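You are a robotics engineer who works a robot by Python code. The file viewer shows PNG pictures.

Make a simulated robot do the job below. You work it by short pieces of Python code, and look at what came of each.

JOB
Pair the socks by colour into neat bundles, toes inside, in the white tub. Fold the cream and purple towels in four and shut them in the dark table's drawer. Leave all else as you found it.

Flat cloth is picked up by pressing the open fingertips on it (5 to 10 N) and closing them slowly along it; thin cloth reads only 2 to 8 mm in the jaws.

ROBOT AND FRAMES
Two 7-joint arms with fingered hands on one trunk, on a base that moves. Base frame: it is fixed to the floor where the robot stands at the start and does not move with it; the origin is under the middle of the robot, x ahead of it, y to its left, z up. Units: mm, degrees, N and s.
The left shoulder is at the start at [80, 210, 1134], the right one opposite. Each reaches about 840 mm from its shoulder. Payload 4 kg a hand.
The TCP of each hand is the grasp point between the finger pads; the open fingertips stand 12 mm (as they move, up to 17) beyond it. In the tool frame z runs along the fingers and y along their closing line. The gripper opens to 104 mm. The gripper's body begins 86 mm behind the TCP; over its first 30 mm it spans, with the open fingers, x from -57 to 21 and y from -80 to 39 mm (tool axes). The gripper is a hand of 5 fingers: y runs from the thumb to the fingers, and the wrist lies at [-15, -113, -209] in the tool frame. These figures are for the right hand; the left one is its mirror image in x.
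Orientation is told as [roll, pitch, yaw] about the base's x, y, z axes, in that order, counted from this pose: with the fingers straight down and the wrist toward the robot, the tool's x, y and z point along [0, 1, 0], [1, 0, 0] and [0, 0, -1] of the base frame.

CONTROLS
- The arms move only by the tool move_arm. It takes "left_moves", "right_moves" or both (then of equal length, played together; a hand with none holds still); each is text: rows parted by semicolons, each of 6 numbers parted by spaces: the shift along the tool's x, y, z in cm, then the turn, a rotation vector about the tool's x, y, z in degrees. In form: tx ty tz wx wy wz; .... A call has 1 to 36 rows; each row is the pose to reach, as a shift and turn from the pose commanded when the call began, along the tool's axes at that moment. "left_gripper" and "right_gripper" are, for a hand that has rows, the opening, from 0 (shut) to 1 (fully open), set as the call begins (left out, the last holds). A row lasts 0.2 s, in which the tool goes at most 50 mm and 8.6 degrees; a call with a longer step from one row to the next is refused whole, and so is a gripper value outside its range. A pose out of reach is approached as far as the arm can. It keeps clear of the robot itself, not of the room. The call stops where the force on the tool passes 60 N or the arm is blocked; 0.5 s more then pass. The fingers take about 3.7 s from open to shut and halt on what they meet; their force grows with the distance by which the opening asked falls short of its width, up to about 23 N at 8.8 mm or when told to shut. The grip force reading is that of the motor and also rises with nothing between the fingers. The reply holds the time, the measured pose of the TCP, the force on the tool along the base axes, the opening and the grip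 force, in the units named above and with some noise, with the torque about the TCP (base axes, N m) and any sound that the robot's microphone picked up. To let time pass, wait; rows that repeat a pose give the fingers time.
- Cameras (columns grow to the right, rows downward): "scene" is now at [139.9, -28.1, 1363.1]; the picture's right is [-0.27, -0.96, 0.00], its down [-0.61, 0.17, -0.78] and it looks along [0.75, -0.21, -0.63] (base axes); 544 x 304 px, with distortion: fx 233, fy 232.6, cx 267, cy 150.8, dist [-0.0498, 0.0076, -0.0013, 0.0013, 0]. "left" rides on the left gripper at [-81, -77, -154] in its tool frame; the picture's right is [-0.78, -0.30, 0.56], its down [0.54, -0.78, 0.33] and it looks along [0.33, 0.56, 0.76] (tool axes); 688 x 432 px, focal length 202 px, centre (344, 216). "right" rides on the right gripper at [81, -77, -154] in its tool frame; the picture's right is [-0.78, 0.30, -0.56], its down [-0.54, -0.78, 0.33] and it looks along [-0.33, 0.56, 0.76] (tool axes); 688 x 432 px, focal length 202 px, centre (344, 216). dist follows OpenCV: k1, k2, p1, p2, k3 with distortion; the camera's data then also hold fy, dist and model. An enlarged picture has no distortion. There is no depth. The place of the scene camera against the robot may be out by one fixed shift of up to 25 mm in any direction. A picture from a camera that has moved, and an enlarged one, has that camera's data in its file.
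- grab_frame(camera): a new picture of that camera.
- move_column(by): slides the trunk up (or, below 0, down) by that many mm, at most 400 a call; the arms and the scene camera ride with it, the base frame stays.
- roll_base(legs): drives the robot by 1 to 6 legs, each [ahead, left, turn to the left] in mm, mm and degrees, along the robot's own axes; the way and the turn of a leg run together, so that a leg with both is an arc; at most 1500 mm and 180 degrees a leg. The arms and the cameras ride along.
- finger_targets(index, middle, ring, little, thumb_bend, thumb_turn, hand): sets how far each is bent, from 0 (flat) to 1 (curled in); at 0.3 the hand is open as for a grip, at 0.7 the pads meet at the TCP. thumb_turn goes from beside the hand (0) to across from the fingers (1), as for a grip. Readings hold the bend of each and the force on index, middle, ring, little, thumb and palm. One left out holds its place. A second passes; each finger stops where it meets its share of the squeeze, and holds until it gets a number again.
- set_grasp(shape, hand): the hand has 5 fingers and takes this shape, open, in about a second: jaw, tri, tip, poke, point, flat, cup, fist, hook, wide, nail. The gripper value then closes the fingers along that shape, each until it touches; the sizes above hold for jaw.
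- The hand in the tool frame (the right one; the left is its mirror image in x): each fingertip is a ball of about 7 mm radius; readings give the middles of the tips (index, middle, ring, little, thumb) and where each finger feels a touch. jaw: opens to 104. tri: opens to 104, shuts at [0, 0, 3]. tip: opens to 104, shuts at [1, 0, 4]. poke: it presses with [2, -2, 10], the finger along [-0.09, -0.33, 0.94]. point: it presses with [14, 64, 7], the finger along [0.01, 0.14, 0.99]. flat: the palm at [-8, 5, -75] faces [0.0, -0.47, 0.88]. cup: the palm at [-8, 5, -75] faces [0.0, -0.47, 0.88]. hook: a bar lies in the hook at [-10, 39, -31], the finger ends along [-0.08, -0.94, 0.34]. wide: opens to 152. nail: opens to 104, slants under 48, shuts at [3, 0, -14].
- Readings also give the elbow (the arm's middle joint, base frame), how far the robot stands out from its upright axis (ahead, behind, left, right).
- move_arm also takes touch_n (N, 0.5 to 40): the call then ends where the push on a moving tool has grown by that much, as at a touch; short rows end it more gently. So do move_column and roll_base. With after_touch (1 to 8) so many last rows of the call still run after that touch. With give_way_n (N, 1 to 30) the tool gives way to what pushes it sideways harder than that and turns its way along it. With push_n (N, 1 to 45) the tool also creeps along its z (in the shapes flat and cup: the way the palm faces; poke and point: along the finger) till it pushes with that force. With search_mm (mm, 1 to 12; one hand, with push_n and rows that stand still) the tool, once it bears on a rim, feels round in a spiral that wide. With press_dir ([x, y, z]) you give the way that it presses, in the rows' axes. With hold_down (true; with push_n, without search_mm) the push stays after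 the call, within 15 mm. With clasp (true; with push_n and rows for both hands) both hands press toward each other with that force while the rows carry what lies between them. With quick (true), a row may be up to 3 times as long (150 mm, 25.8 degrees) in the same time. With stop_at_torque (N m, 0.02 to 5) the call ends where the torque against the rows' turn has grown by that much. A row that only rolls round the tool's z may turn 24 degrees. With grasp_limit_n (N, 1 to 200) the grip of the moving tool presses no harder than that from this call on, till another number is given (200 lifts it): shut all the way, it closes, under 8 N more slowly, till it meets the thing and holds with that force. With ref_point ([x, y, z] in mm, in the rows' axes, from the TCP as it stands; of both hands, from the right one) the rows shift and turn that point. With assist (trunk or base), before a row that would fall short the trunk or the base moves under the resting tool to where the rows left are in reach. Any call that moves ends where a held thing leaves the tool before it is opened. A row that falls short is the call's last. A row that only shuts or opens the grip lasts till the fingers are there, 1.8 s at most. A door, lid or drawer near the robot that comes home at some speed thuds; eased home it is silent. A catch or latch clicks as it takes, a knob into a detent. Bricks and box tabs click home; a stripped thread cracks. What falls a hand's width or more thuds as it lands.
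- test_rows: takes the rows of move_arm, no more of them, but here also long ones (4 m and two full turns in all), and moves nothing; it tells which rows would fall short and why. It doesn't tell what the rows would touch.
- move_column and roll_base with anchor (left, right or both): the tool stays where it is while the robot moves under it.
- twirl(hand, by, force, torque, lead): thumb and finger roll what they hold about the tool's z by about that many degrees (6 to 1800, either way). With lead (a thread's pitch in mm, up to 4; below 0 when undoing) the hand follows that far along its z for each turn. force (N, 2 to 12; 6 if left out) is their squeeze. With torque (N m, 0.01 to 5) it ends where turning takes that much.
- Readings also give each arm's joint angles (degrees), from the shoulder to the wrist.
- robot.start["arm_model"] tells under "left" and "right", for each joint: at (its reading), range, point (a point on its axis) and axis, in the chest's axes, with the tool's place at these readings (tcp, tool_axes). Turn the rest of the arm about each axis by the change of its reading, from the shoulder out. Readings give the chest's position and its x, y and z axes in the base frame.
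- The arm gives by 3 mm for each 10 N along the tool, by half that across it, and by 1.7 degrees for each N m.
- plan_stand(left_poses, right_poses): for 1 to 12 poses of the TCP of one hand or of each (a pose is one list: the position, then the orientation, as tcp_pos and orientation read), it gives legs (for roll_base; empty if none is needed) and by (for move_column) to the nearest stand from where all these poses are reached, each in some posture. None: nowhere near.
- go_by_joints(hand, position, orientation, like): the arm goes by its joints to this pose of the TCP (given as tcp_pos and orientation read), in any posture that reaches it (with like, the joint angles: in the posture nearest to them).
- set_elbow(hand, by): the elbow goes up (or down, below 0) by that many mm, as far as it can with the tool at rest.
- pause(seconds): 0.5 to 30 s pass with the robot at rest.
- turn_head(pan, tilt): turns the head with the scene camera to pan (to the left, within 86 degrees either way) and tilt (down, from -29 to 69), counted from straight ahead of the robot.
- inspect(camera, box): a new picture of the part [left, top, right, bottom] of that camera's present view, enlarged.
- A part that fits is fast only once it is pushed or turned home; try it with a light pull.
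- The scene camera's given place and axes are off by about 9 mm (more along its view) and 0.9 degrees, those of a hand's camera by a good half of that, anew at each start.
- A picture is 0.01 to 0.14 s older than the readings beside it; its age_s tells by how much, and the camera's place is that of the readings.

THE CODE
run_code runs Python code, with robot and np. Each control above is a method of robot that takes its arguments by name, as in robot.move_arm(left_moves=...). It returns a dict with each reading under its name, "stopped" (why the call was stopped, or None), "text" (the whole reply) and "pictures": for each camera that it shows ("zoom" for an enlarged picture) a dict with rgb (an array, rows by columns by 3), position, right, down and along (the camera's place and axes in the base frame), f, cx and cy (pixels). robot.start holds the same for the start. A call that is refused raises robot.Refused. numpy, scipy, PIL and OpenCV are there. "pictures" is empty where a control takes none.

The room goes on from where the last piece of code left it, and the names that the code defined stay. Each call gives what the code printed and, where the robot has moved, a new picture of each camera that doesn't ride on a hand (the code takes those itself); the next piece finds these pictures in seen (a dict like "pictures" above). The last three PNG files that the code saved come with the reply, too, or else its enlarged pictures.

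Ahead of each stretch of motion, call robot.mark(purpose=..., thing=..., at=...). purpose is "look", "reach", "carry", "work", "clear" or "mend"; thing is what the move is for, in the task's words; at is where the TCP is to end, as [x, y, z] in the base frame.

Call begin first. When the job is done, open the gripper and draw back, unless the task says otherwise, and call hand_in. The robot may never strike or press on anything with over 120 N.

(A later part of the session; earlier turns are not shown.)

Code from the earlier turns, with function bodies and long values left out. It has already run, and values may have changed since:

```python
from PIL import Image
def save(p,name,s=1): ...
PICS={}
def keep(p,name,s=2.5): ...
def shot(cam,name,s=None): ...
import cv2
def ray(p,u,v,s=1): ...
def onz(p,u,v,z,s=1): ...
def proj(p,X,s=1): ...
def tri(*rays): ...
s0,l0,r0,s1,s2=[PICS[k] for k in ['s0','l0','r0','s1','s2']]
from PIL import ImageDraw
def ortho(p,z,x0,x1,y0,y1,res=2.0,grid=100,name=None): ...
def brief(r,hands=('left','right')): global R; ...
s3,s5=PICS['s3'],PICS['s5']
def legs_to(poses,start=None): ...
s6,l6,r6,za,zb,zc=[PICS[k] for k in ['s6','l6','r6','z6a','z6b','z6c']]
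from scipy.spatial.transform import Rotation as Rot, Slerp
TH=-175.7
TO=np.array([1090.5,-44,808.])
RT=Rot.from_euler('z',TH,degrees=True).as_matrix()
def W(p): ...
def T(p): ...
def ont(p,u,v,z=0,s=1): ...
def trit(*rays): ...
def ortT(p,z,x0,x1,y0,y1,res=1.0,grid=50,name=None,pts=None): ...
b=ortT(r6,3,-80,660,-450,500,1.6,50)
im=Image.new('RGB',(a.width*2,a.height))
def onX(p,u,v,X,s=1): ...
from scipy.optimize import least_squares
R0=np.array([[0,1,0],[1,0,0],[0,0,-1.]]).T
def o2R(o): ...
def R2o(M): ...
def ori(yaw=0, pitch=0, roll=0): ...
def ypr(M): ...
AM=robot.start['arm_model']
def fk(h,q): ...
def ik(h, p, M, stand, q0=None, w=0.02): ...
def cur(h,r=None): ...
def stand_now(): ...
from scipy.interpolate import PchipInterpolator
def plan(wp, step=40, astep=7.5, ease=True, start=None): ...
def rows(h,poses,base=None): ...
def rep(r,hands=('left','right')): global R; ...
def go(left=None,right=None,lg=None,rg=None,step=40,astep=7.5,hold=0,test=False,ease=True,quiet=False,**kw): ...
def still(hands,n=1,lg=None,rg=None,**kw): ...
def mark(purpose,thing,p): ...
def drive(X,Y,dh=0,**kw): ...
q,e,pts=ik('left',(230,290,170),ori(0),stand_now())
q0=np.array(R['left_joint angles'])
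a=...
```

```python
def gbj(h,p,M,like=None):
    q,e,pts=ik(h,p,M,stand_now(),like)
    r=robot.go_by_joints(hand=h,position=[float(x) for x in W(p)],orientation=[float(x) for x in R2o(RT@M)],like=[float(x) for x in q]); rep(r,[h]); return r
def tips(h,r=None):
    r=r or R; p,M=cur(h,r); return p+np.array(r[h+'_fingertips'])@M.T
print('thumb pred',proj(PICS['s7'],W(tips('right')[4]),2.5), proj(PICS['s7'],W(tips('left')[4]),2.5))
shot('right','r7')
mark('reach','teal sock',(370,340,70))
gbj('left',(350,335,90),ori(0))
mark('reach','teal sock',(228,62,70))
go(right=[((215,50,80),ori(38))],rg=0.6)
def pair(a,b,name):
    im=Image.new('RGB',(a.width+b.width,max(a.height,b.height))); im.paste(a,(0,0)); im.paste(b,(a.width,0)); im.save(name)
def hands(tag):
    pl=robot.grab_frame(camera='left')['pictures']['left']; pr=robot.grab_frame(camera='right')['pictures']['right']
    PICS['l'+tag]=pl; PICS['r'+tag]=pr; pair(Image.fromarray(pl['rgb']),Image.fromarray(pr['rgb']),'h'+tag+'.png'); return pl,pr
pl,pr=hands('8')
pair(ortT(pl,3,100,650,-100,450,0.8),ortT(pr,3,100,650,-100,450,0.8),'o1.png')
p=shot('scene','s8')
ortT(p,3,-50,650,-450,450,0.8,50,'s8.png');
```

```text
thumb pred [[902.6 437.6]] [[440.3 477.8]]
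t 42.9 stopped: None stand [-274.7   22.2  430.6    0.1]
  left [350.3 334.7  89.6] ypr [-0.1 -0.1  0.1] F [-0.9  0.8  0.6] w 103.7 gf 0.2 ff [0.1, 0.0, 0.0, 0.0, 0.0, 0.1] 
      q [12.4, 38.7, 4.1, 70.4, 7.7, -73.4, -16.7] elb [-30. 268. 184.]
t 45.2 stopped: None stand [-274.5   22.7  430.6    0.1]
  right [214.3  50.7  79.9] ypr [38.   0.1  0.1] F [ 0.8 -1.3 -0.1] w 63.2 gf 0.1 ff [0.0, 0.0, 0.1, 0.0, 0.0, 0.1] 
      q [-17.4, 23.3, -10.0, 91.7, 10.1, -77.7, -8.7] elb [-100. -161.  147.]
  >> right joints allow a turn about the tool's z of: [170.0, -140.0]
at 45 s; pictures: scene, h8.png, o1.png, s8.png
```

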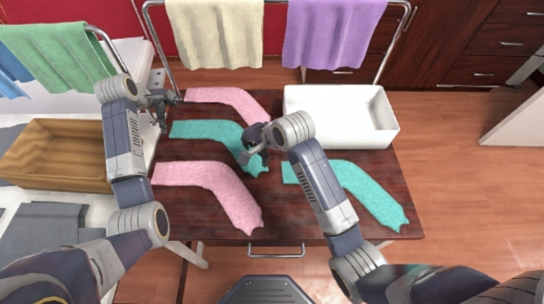

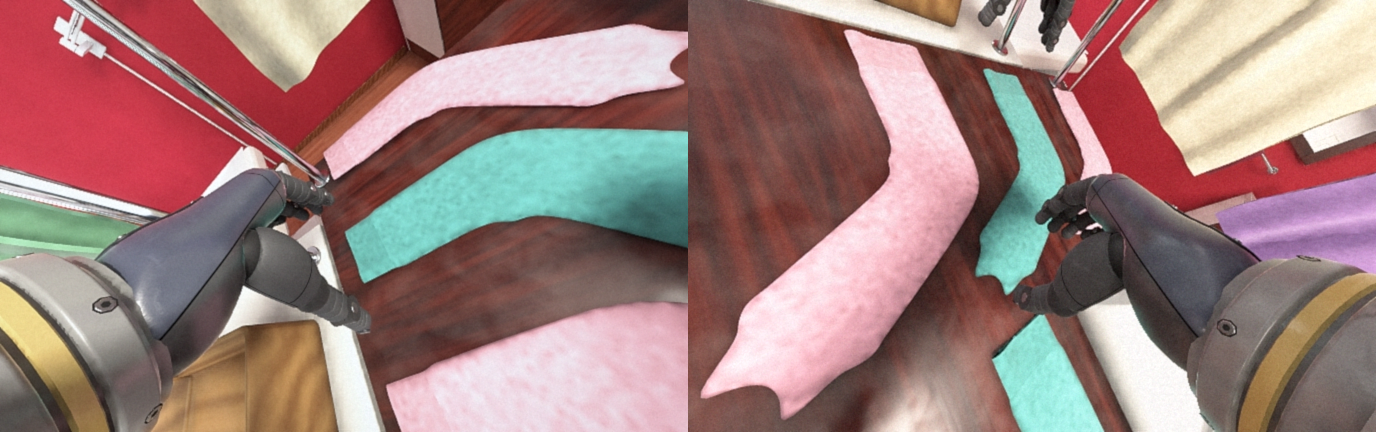

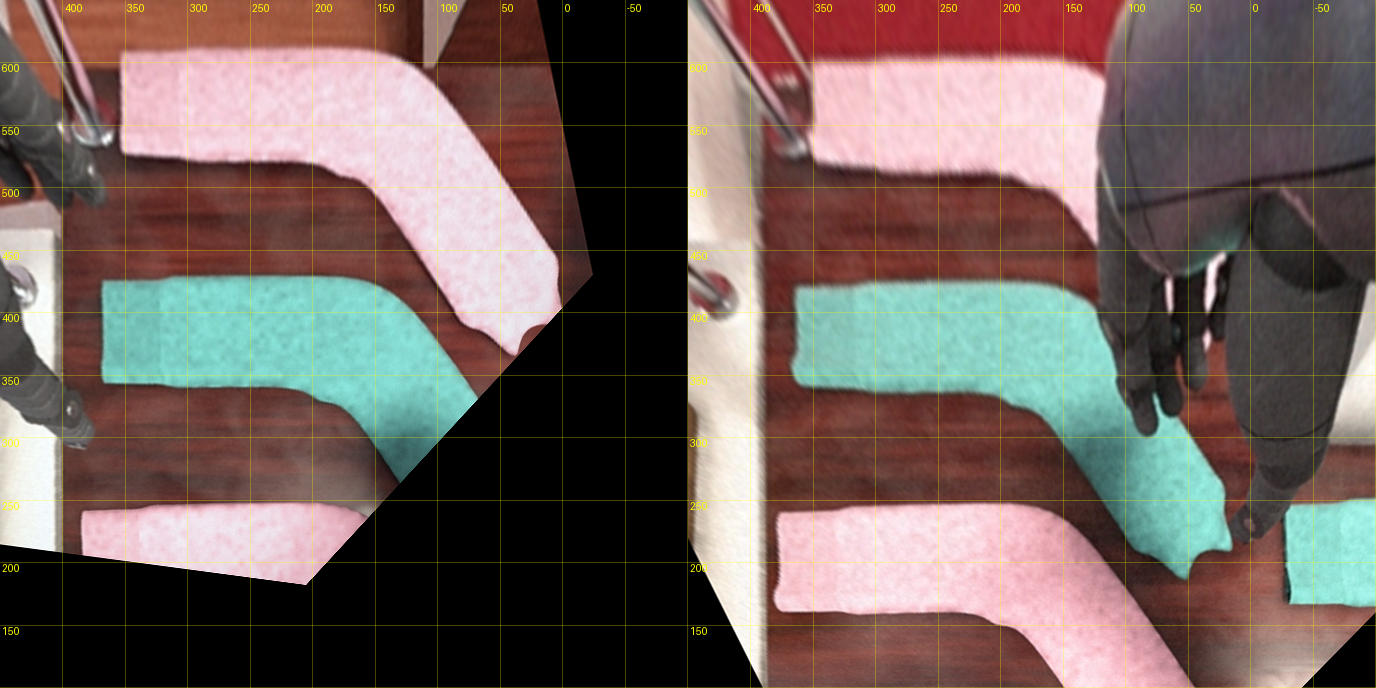

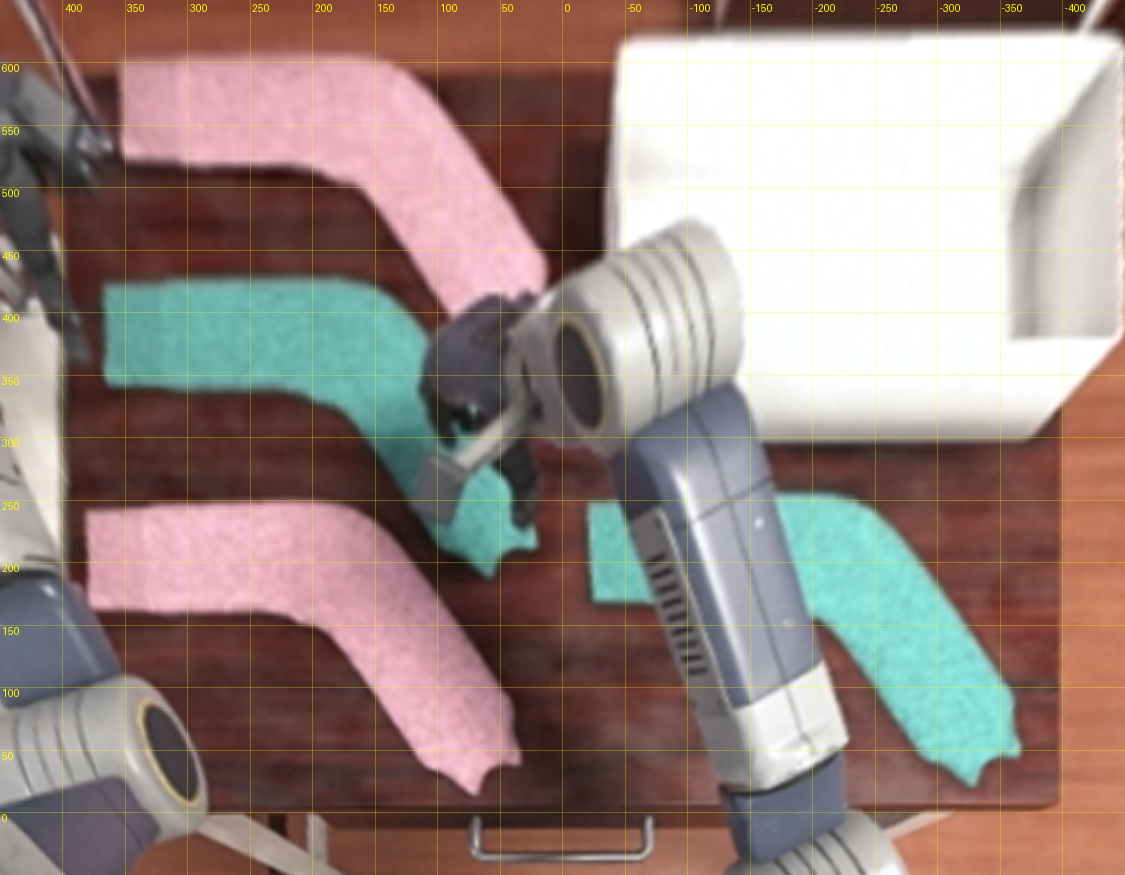

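```python
mark('reach','teal sock',(383,335,18))
go(left=[((378,335,55),ori(0)),((383,335,32),None)],right=[((226,56,55),ori(38)),((229,58,32),None)],lg=0.55,rg=0.6,step=22,hold=2)
print(tips('left'),tips('right'))
still(['left','right'],n=9,push_n=7)
print(tips('left'),tips('right'))
hands('9');
```

```text
t 47.8 stopped: None stand [-274.3   22.7  430.6    0.1]
  left [382.6 335.2  32.4] ypr [-0.1 -0.1  0. ] F [-1.5  0.6  1.1] w 58.1 gf 0.1 ff [0.0, 0.1, 0.1, 0.1, 0.1, 0.0] 
      q [11.9, 41.5, 4.0, 54.6, 8.0, -60.3, -18.0] elb [-18. 269. 193.]
  right [228.5  57.2  32.8] ypr [38.  -0.   0.1] F [ 0.4 -0.7  0.2] w 63.2 gf 0.1 ff [0.1, 0.0, 0.0, 0.0, 0.0, 0.0] 
      q [-17.6, 22.4, -10.1, 83.0, 10.3, -68.4, -10.1] elb [-104. -162.  146.]
  >> left joints allow a turn about the tool's z of: [50.0, -90.0] | right joints allow a turn about the tool's z of: [140.0, -110.0]
[[418.4 329.7  28.1]
 [417.7 345.7  28.8]
 [419.5 362.2  31.8]
 [420.1 377.   44. ]
 [345.5 334.6  29.5]] [[254.7  84.7  28.6]
 [265.   72.4  28.5]
 [276.5  60.7  32.5]
 [286.9  48.8  45.1]
 [197.3  32.8  29.8]]
t 49.9 stopped: None stand [-274.3   22.7  430.6    0.1]
  left [383.  334.9  11.3] ypr [-0.1 -0.1  0. ] F [-1.7  0.9 -0.1] w 58.1 gf 0.1 ff [0.0, 0.0, 0.0, 0.0, 0.0, 0.0] 
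      q [12.0, 40.9, 4.1, 51.4, 8.4, -56.7, -18.7] elb [-21. 269. 191.]
  right [228.7  57.   13.1] ypr [38.  -0.   0.1] F [ 1.  -1.1  1.3] w 63.2 gf 0.1 ff [0.1, 0.0, 0.1, 0.0, 0.0, 0.0] 
      q [-17.6, 21.3, -10.2, 80.5, 10.4, -64.9, -10.8] elb [-109. -163.  144.]
  >> left joints allow a turn about the tool's z of: [50.0, -80.0] | right joints allow a turn about the tool's z of: [140.0, -100.0]
[[418.8 329.5   7. ]
 [418.1 345.5   7.7]
 [419.8 362.   10.7]
 [420.5 376.8  22.9]
 [345.9 334.4   8.4]] [[254.9  84.4   8.9]
 [265.2  72.2   8.8]
 [276.7  60.5  12.8]
 [287.1  48.5  25.4]
 [197.5  32.6  10.1]]
at 50 s; pictures: scene, h9.png
```

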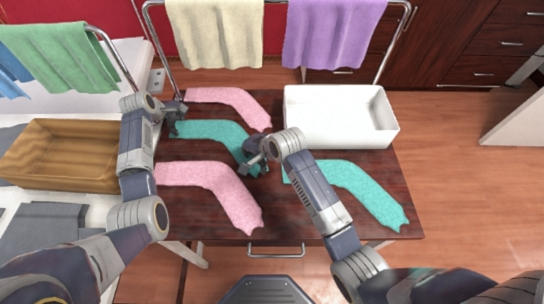

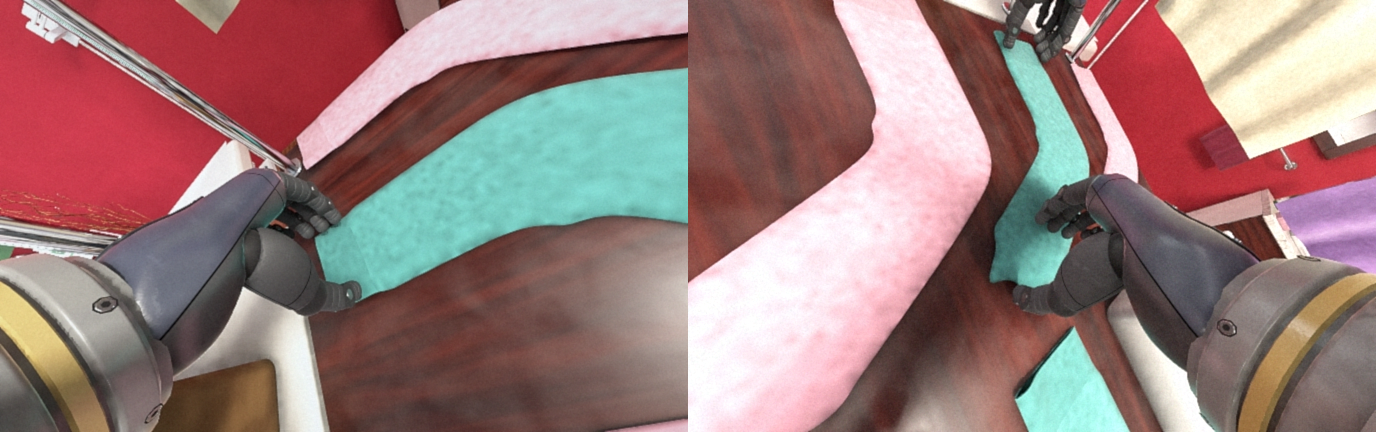

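```python
still(['left','right'],n=8,push_n=7)
print(tips('left'),tips('right'))
hands('9');
```

```text
t 52.1 stopped: None stand [-276.7   21.8  430.7    0.1]
  left [384.  335.    4.2] ypr [-0.1  0.3  0.1] F [-1.  -0.3  7.6] w 56.9 gf 0.1 ff [0.1, 0.0, 0.0, 0.1, 0.0, 0.0] 
      q [12.0, 41.1, 4.1, 49.3, 8.7, -54.5, -19.2] elb [-20. 269. 192.]
  right [228.9  56.9   5.3] ypr [38.1  0.5  0. ] F [-0.  -0.6  5.2] w 62.8 gf 0.0 ff [0.1, 0.0, 0.0, 0.0, 0.1, 0.0] 
      q [-17.6, 21.0, -10.2, 79.1, 10.6, -62.8, -11.3] elb [-111. -164.  144.]
  >> left joints allow a turn about the tool's z of: [50.0, -80.0] | right joints allow a turn about the tool's z of: [130.0, -100.0]
[[418.7 328.7   0.4]
 [419.3 344.9   0.8]
 [420.8 362.    3.9]
 [421.4 376.8  16.2]
 [346.9 334.4   1. ]] [[255.1  84.4   1.4]
 [265.4  72.2   1.3]
 [276.8  60.4   5.3]
 [287.2  48.5  18.1]
 [197.8  32.5   2. ]]
at 52 s; pictures: scene, h9.png
```

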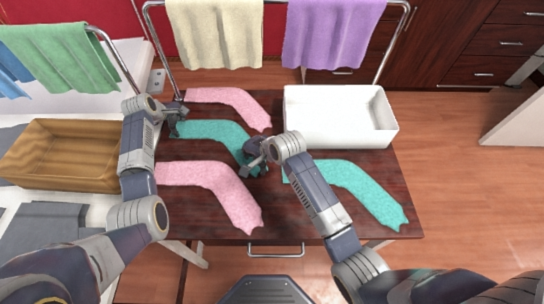

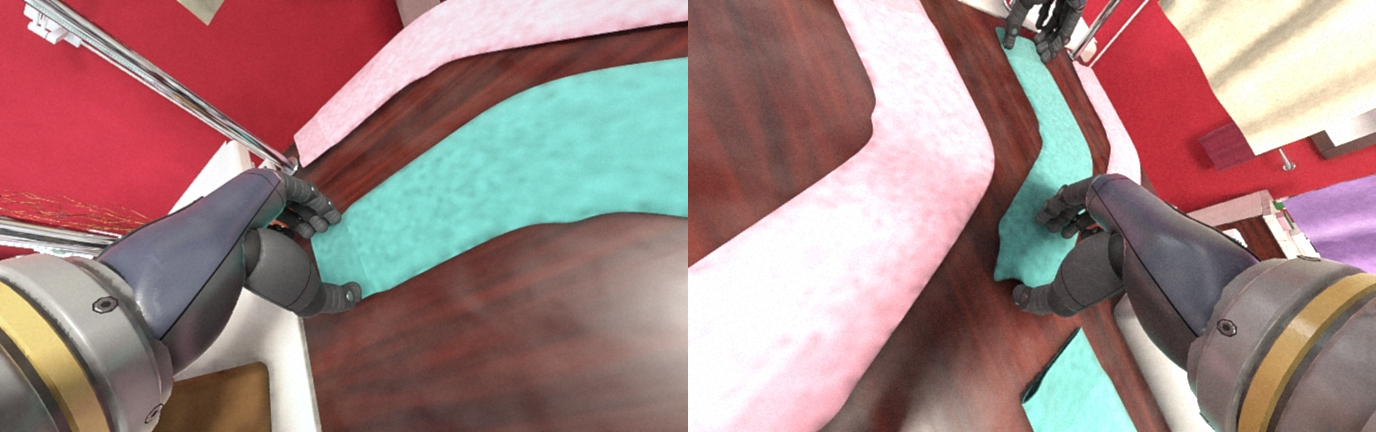

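```python
TO[2]=799.
mark('work','teal sock',(383,335,13))
still(['left','right'],n=13,lg=0,rg=0,push_n=7)
print(tips('left'),tips('right'))
hands('10');
def zoom(cam,box,name,s=2):
    return keep(robot.inspect(camera=cam,box=box)['pictures']['zoom'],name,s)
a=robot.inspect(camera='left',box=[240,160,460,330])['pictures']['zoom']; b=robot.inspect(camera='right',box=[250,160,470,330])['pictures']['zoom']
pair(Image.fromarray(a['rgb']),Image.fromarray(b['rgb']),'hz.png')
```

```text
t 57.8 stopped: None stand [-276.3   22.1  439.7    0.1]
  left [383.8 335.   13.7] ypr [-0.1  0.1  0.1] F [-1.3  0.5  7.1] w 0.0 gf 23.3 ff [0.1, 0.1, 0.1, 0.1, 0.1, 0.1] 
      q [12.0, 41.1, 4.1, 49.5, 8.5, -54.8, -19.0] elb [-20. 269. 201.]
  right [229.9  57.   15.5] ypr [38.   0.3 -0.1] F [ 2.2 -1.1  7.4] w 0.0 gf 23.3 ff [0.0, 0.0, 0.0, 0.0, 0.1, 0.1] 
      q [-17.6, 21.2, -10.2, 79.1, 10.3, -63.2, -11.0] elb [-110. -163.  153.]
  >> left joints allow a turn about the tool's z of: [50.0, -80.0] | right joints allow a turn about the tool's z of: [130.0, -100.0]
[[387.1 330.6   9.5]
 [387.4 344.9  10.1]
 [383.4 361.2  12.4]
 [385.2 376.4  25.2]
 [371.7 335.   10.9]] [[230.2  67.4  10.3]
 [241.9  52.6  11.6]
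 [246.8  35.1  15. ]
 [258.6  24.5  27.6]
 [225.1  52.9  10.9]]
at 58 s; pictures: scene, h10.png, hz.png
```

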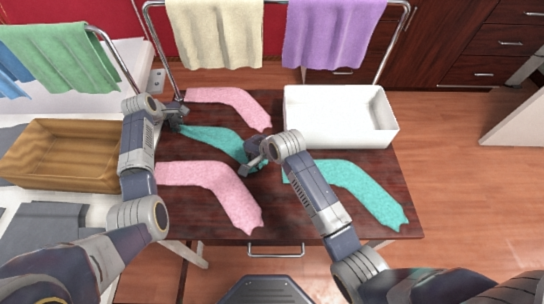

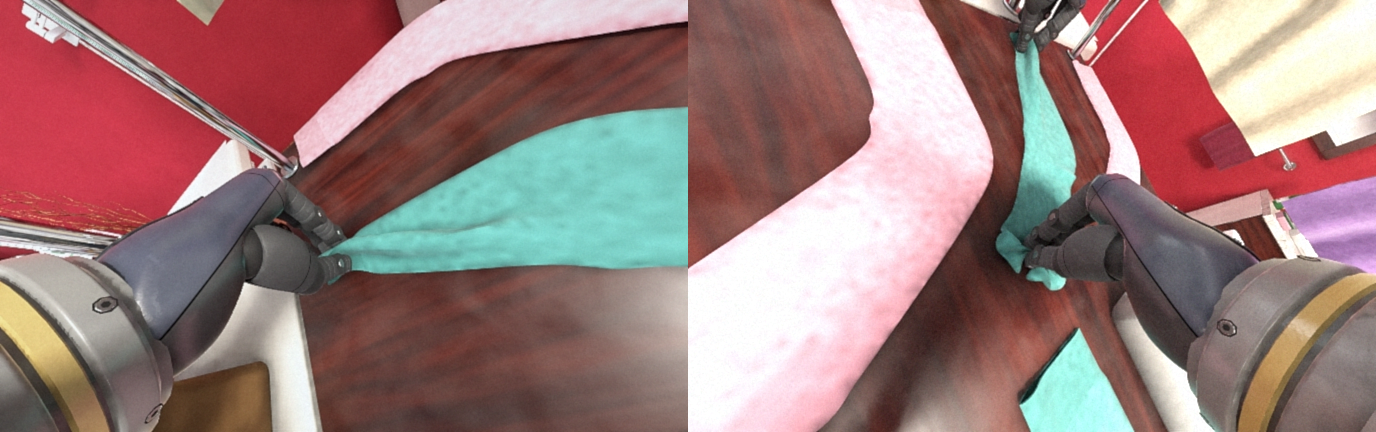

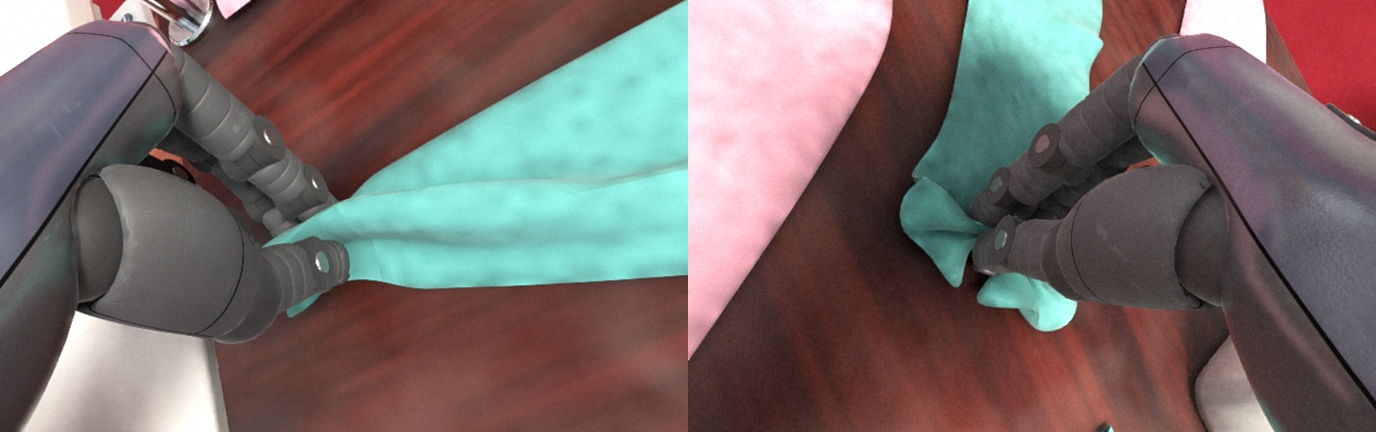

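```python
mark('carry','teal sock',(235,-40,110))
go(left=[((380,328,70),ori(0)),((345,230,140),None)],right=[((232,58,70),ori(38)),((205,-25,140),None)],step=30)
hands('11'); shot('scene','s11');
```

```text
t 60.8 stopped: None stand [-274.4   22.2  439.7    0.1]
  left [344.8 230.4 135.4] ypr [-0.1 -0.1  0.1] F [ 1.5  1.2 -1.2] w 0.0 gf 23.0 ff [0.1, 0.0, 0.0, 0.0, 0.1, 0.1] 
      q [1.3, 38.2, 0.2, 79.0, 0.9, -80.1, -1.8] elb [-29. 237. 192.]
  right [204.7 -24.5 136.2] ypr [38.1 -0.5  0.2] F [ 1.3 -0.4  0.2] w 0.0 gf 23.5 ff [0.0, 0.0, 0.1, 0.0, 0.1, 0.0] 
      q [-9.1, 23.1, -6.2, 102.8, 15.6, -91.0, -17.1] elb [ -99. -174.  156.]
  >> left joints allow a turn about the tool's z of: [100.0, -110.0] | right joints allow a turn about the tool's z of: [200.0, -180.0]
at 61 s; pictures: scene, h11.png, s11.png
```

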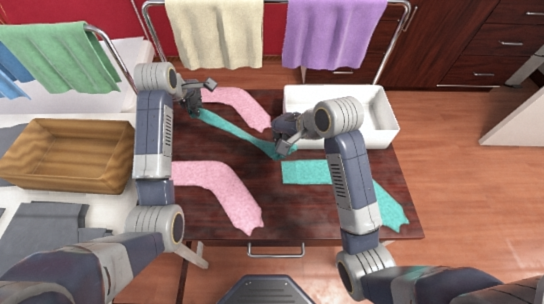

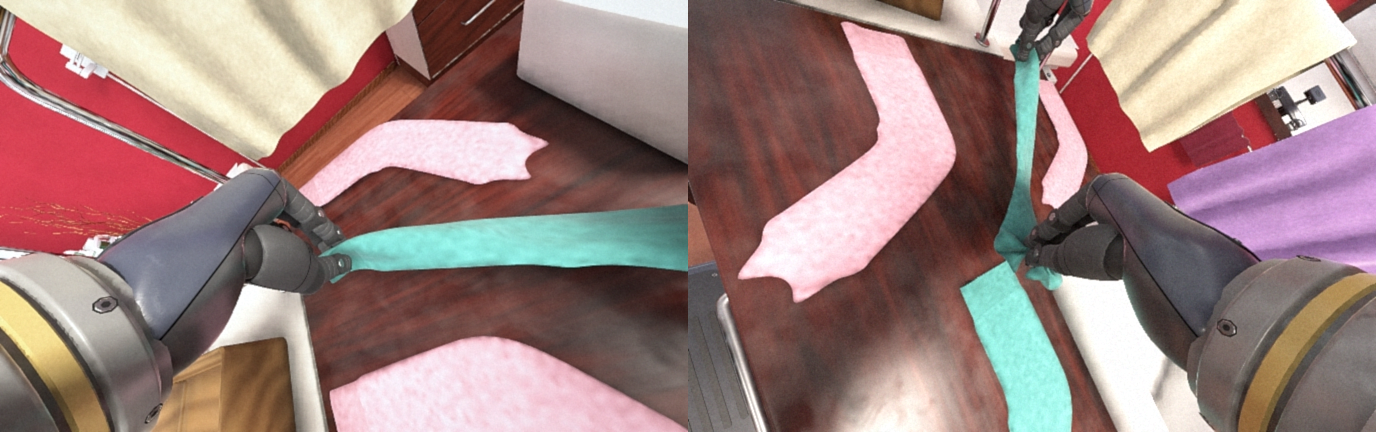

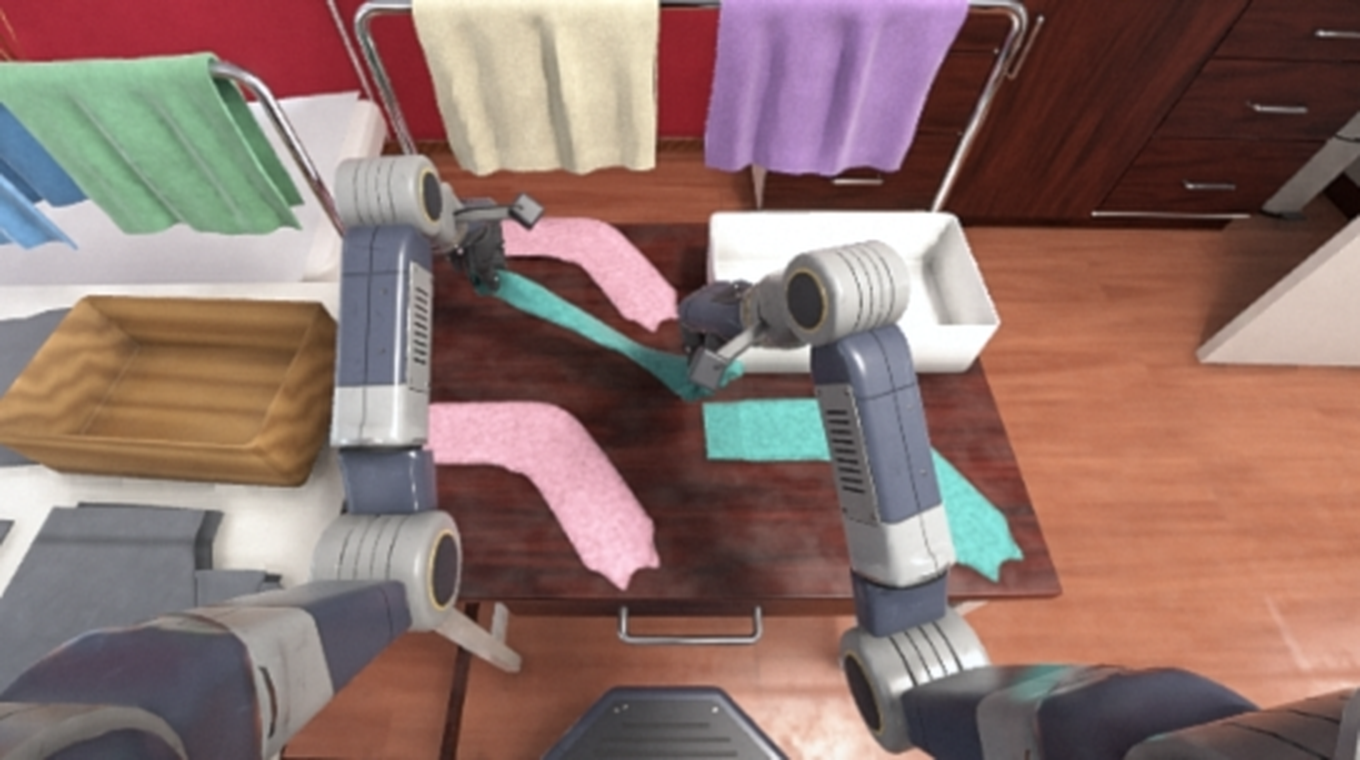

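```python
mark('carry','teal sock',(268,-85,135))
go(left=[((295,70,150),ori(0)),((268,-85,135),None)],right=[((200,-200,150),ori(45)),((215,-365,135),ori(55))],step=35)
hands('12'); shot('scene','s12');
```

```text
t 64.4 stopped: None stand [-274.4   20.1  439.6    0.1]
  left [269.  -86.3 135.9] ypr [ 0.4  0.1 -0.3] F [-0.8  0.7 -0.5] w 0.0 gf 23.0 ff [0.0, 0.0, 0.1, 0.1, 0.0, 0.1] 
      q [-34.0, 44.6, -12.0, 69.0, -16.7, -85.3, 42.3] elb [-33. 126. 212.]
  right [ 214.7 -364.5  135.9] ypr [54.9 -0.  -0.2] F [ 0.2 -1.   0.3] w 0.0 gf 22.7 ff [0.0, 0.0, 0.1, 0.1, 0.0, 0.0] 
      q [33.6, 42.2, 7.4, 72.8, 35.0, -112.7, -79.4] elb [ -39. -289.  204.]
  >> left joints allow a turn about the tool's z of: [120.0, -70.0] | right joints allow a turn about the tool's z of: [260.0, -110.0]
at 65 s; pictures: scene, h12.png, s12.png
```

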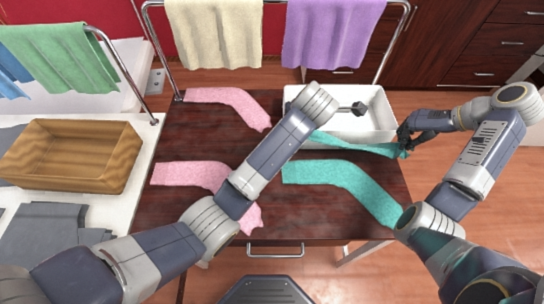

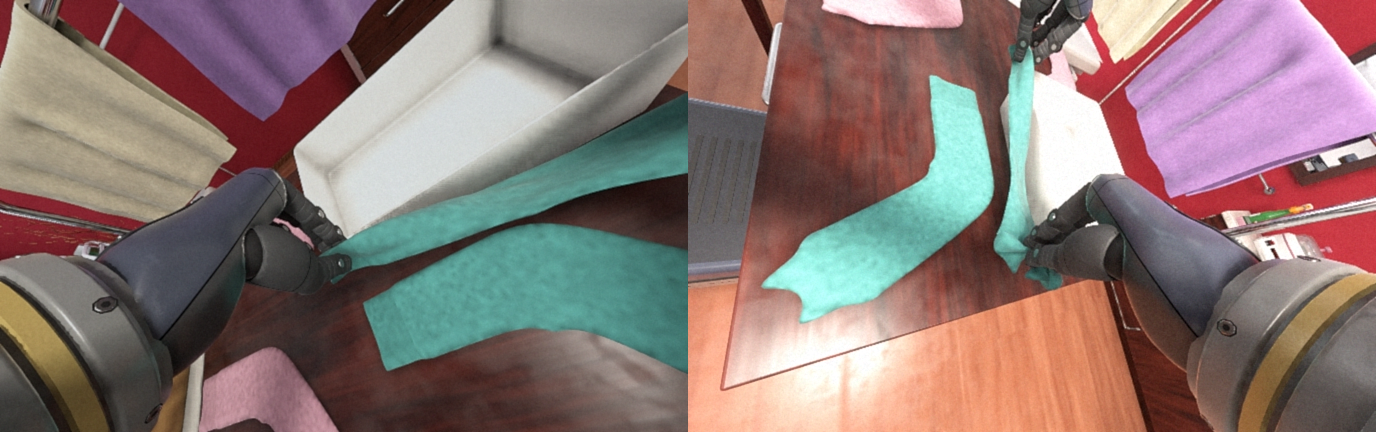

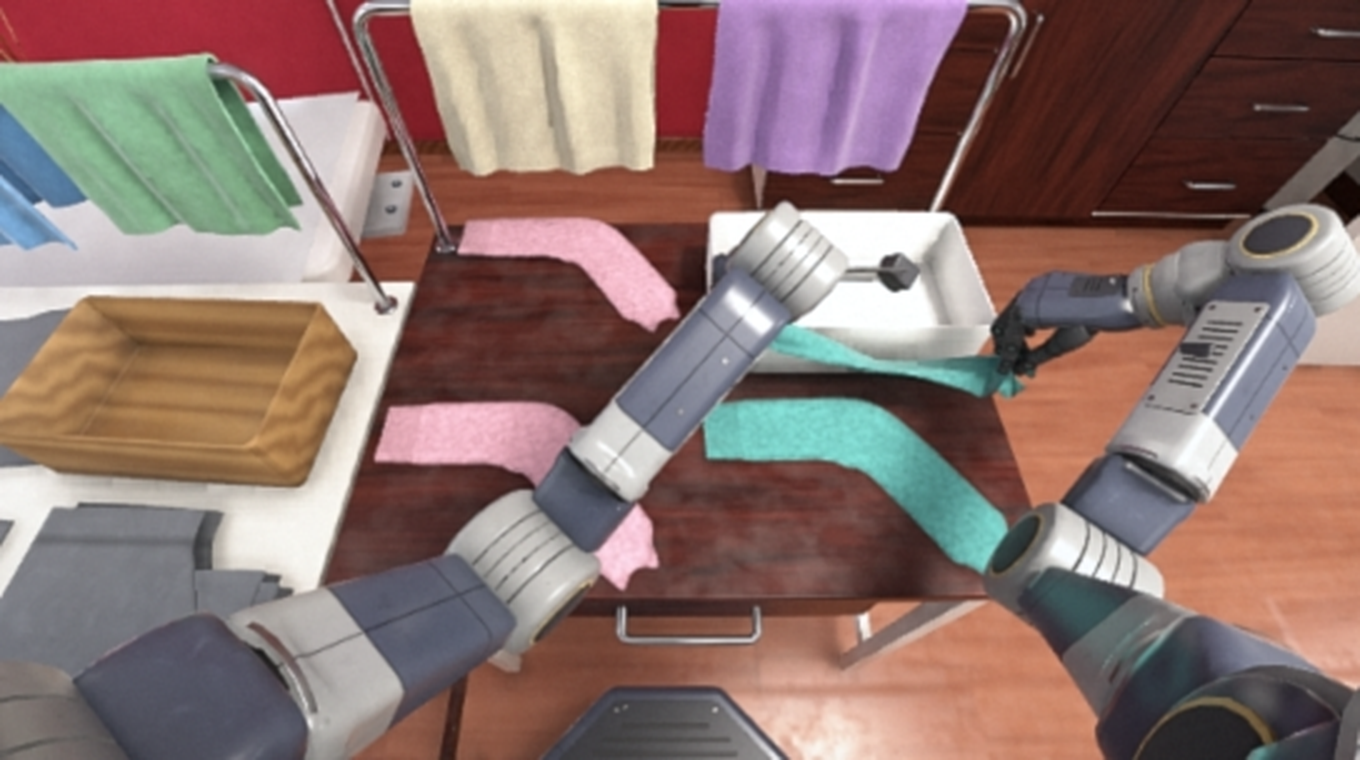

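```python
mark('carry','teal sock',(210,-52,26))
go(left=[((252,-76,98),ori(0)),((230,-62,58),None),((210,-52,26),None)],right=[((172,-350,98),ori(50)),((125,-328,58),ori(43)),((88,-307,28),ori(38))],step=18)
pl,pr=hands('13'); p=shot('scene','s13');
pair(ortT(pl,8,-20,330,-420,30,0.66),ortT(pr,8,-20,330,-420,30,0.66),'o1.png')
```

```text
t 67.3 stopped: None stand [-275.5   20.7  439.7    0.1]
  left [210.7 -51.1  26. ] ypr [-0.1 -0.   0.3] F [0.2 1.1 0.1] w 0.0 gf 22.9 ff [0.0, 0.1, 0.0, 0.0, 0.0, 0.0] 
      q [-33.0, 25.2, -13.9, 76.3, -21.1, -75.2, 47.3] elb [-104.  176.  160.]
  right [  88.3 -307.    27.8] ypr [38.   0.1  0.2] F [-0.2 -0.3  0.7] w 0.0 gf 23.4 ff [0.0, 0.1, 0.0, 0.0, 0.1, 0.0] 
      q [33.4, 4.2, 12.2, 101.2, 36.5, -98.4, -75.5] elb [-192. -186.  139.]
  >> left joints allow a turn about the tool's z of: [140.0, -90.0] | right joints allow a turn about the tool's z of: [150.0, -30.0]
at 67 s; pictures: scene, h13.png, s13.png, o1.png
```

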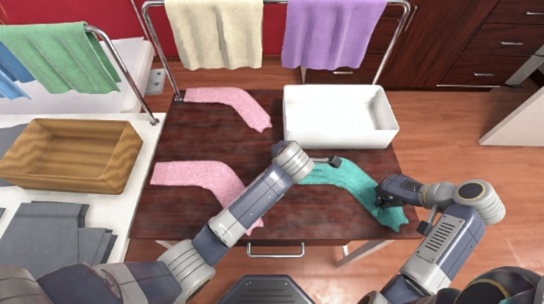

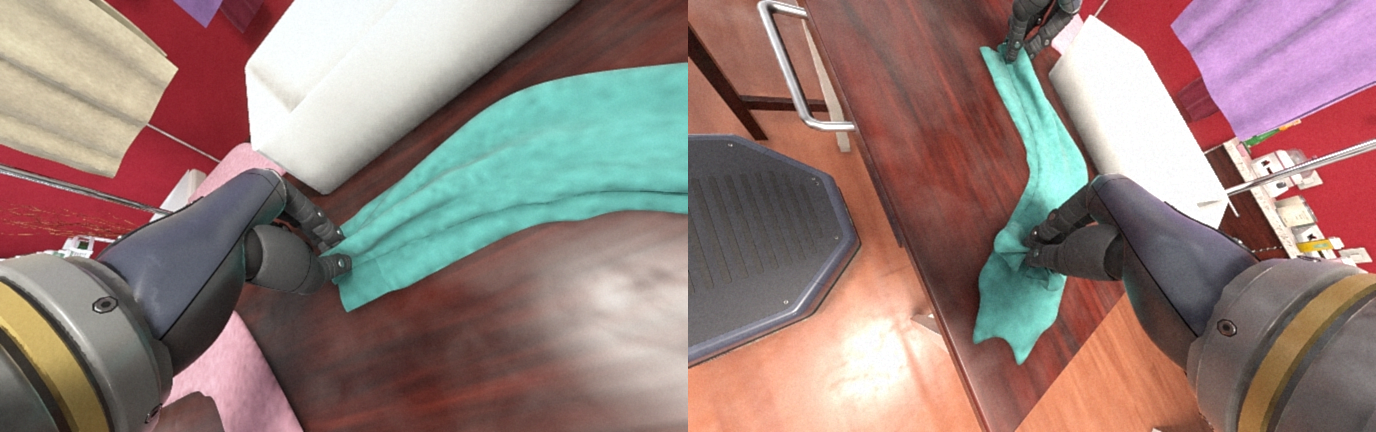

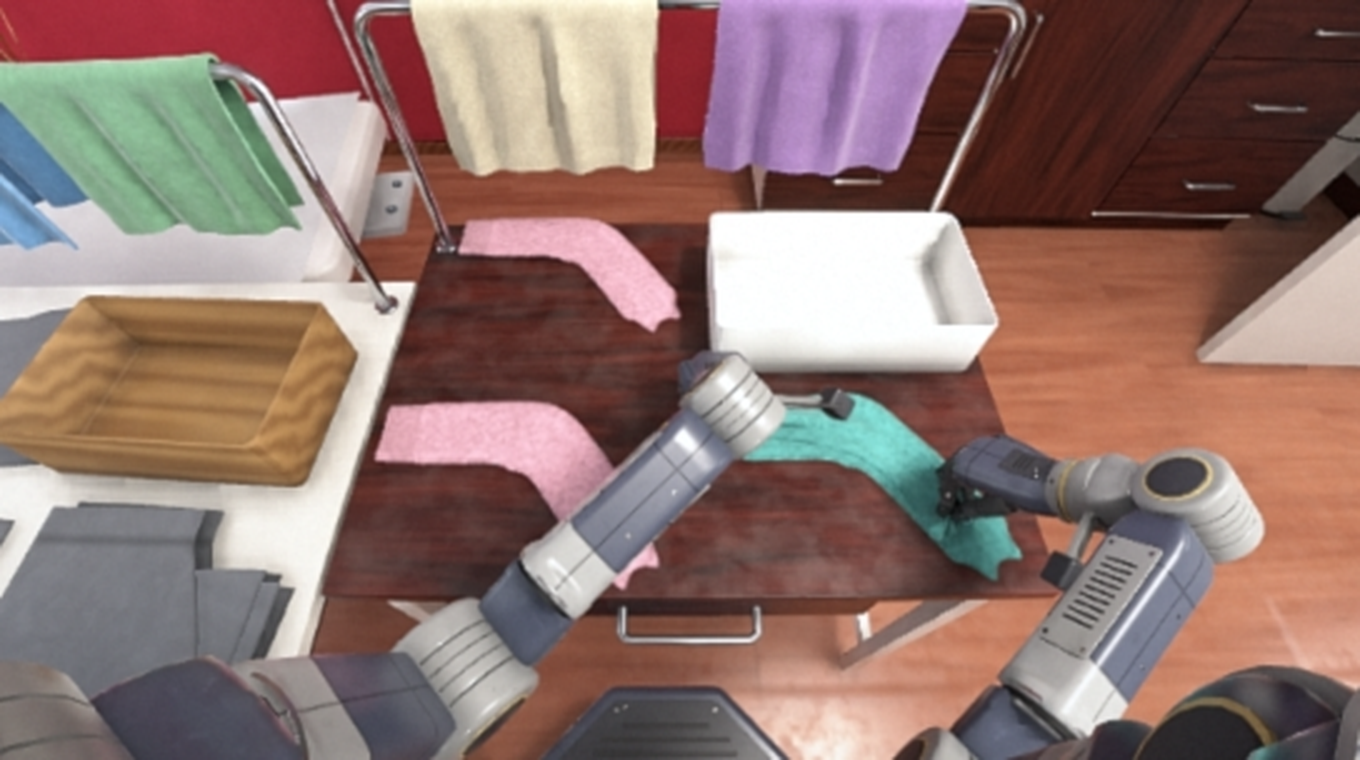

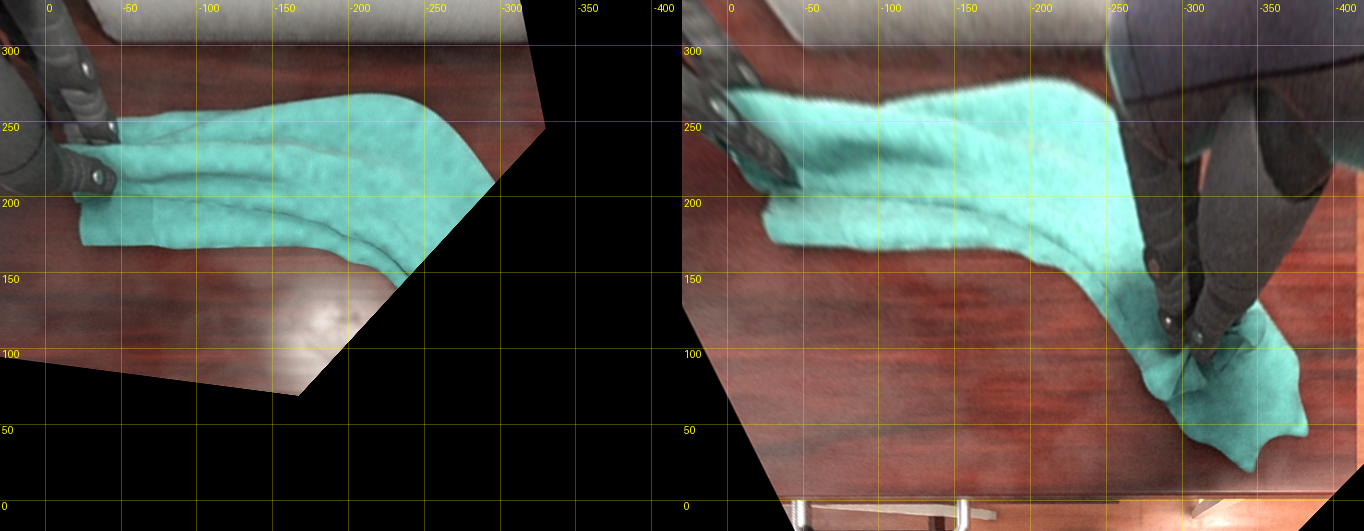

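```python
mark('clear','teal sock',(205,-52,20))
L=[(np.array([206,-52,20.]),ori(0))]*11
Rr=[(np.array([86,-308,21.])+np.array([-0.79,-0.62,0])*min(24,2.6*i),ori(38)) for i in range(11)]
r=robot.move_arm(left_moves=rows('left',L),right_moves=rows('right',Rr),left_gripper=0.6,right_gripper=0.6); rep(r)
pl,pr=hands('14'); p=shot('scene','s14');
pair(ortT(pl,8,-20,330,-420,30,0.66),ortT(pr,8,-20,330,-420,30,0.66),'o1.png')
```

```text
t 69.6 stopped: None stand [-275.5   20.7  439.7    0.1]
  left [205.6 -51.9  19.5] ypr [-0.1 -0.  -0.1] F [ 1.4 -0.1 -0.6] w 61.6 gf 0.2 ff [0.0, 0.0, 0.0, 0.0, 0.1, 0.0] 
      q [-33.2, 24.2, -14.0, 76.5, -21.2, -74.3, 48.2] elb [-107.  180.  158.]
  right [  66.3 -323.4   21.3] ypr [38.  -0.2 -0.1] F [ 0.3 -0.7 -0.3] w 62.8 gf 0.2 ff [0.0, 0.0, 0.1, 0.0, 0.1, 0.0] 
      q [36.2, 3.1, 14.6, 101.1, 36.8, -100.3, -80.5] elb [-197. -182.  139.]
  >> left joints allow a turn about the tool's z of: [150.0, -90.0] | right joints allow a turn about the tool's z of: [150.0, -30.0]
at 70 s; pictures: scene, h14.png, s14.png, o1.png
```

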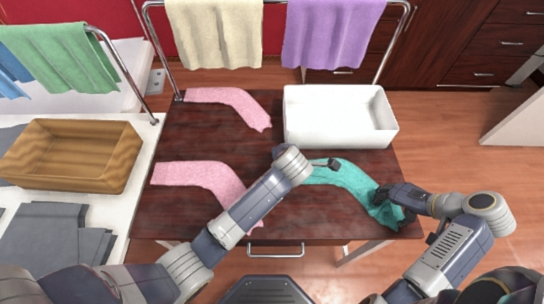

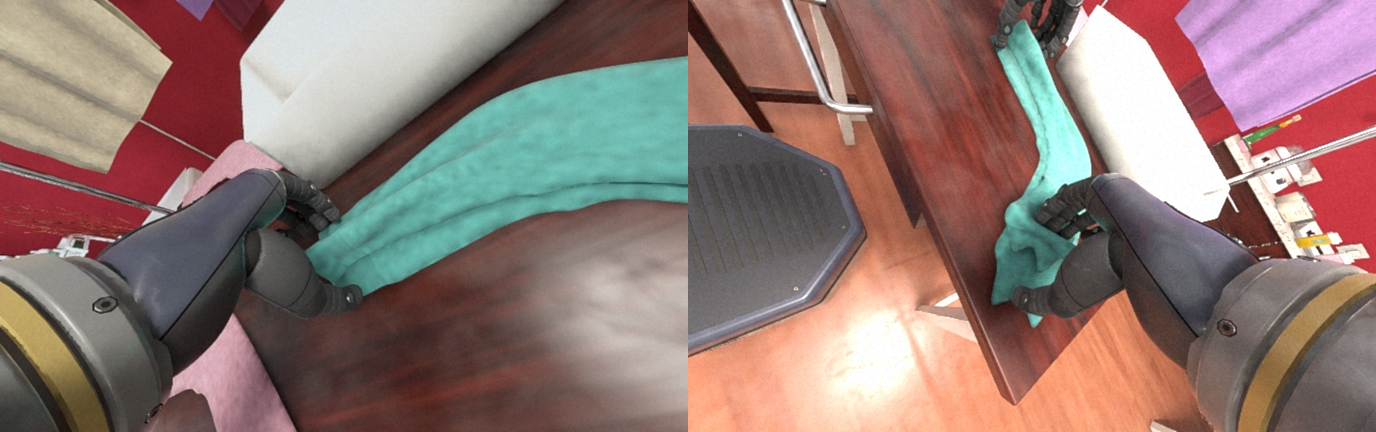

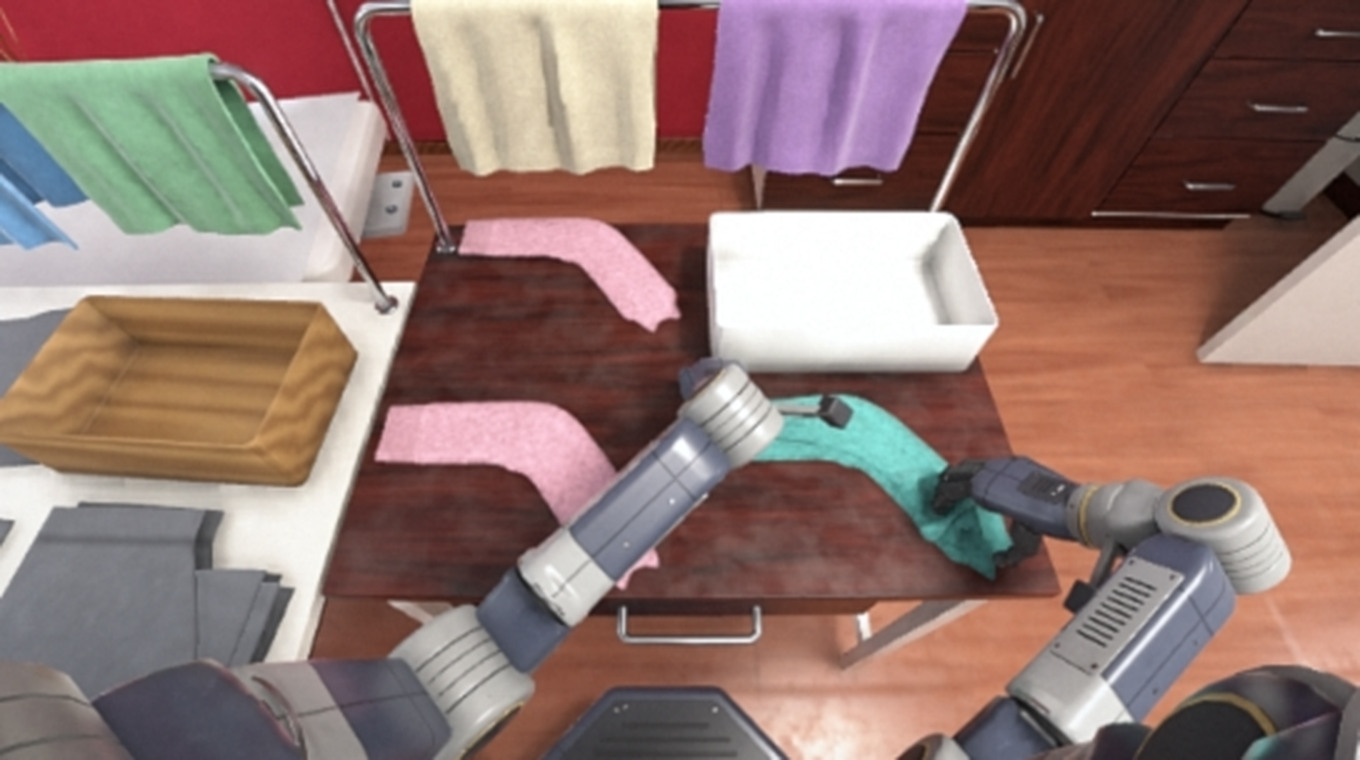

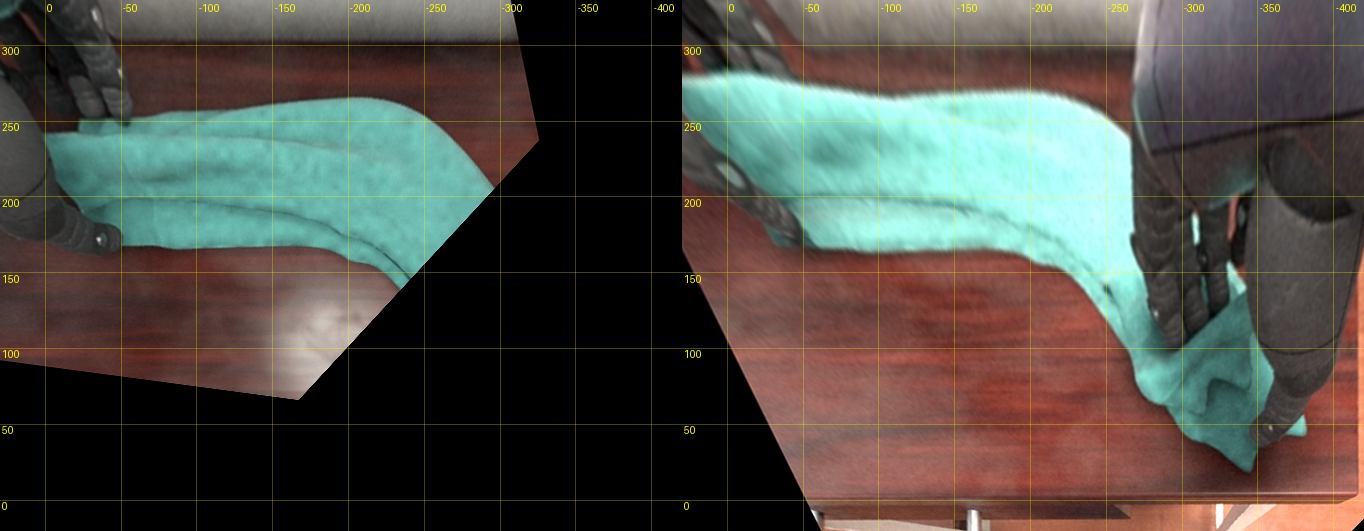

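```python
zoom('right',[280,170,420,340],'z1'); zoom('right',[270,0,420,110],'z2'); zoom('left',[280,180,440,320],'z3');
```

```text
at 70 s; pictures: z1.png, z2.png, z3.png
```

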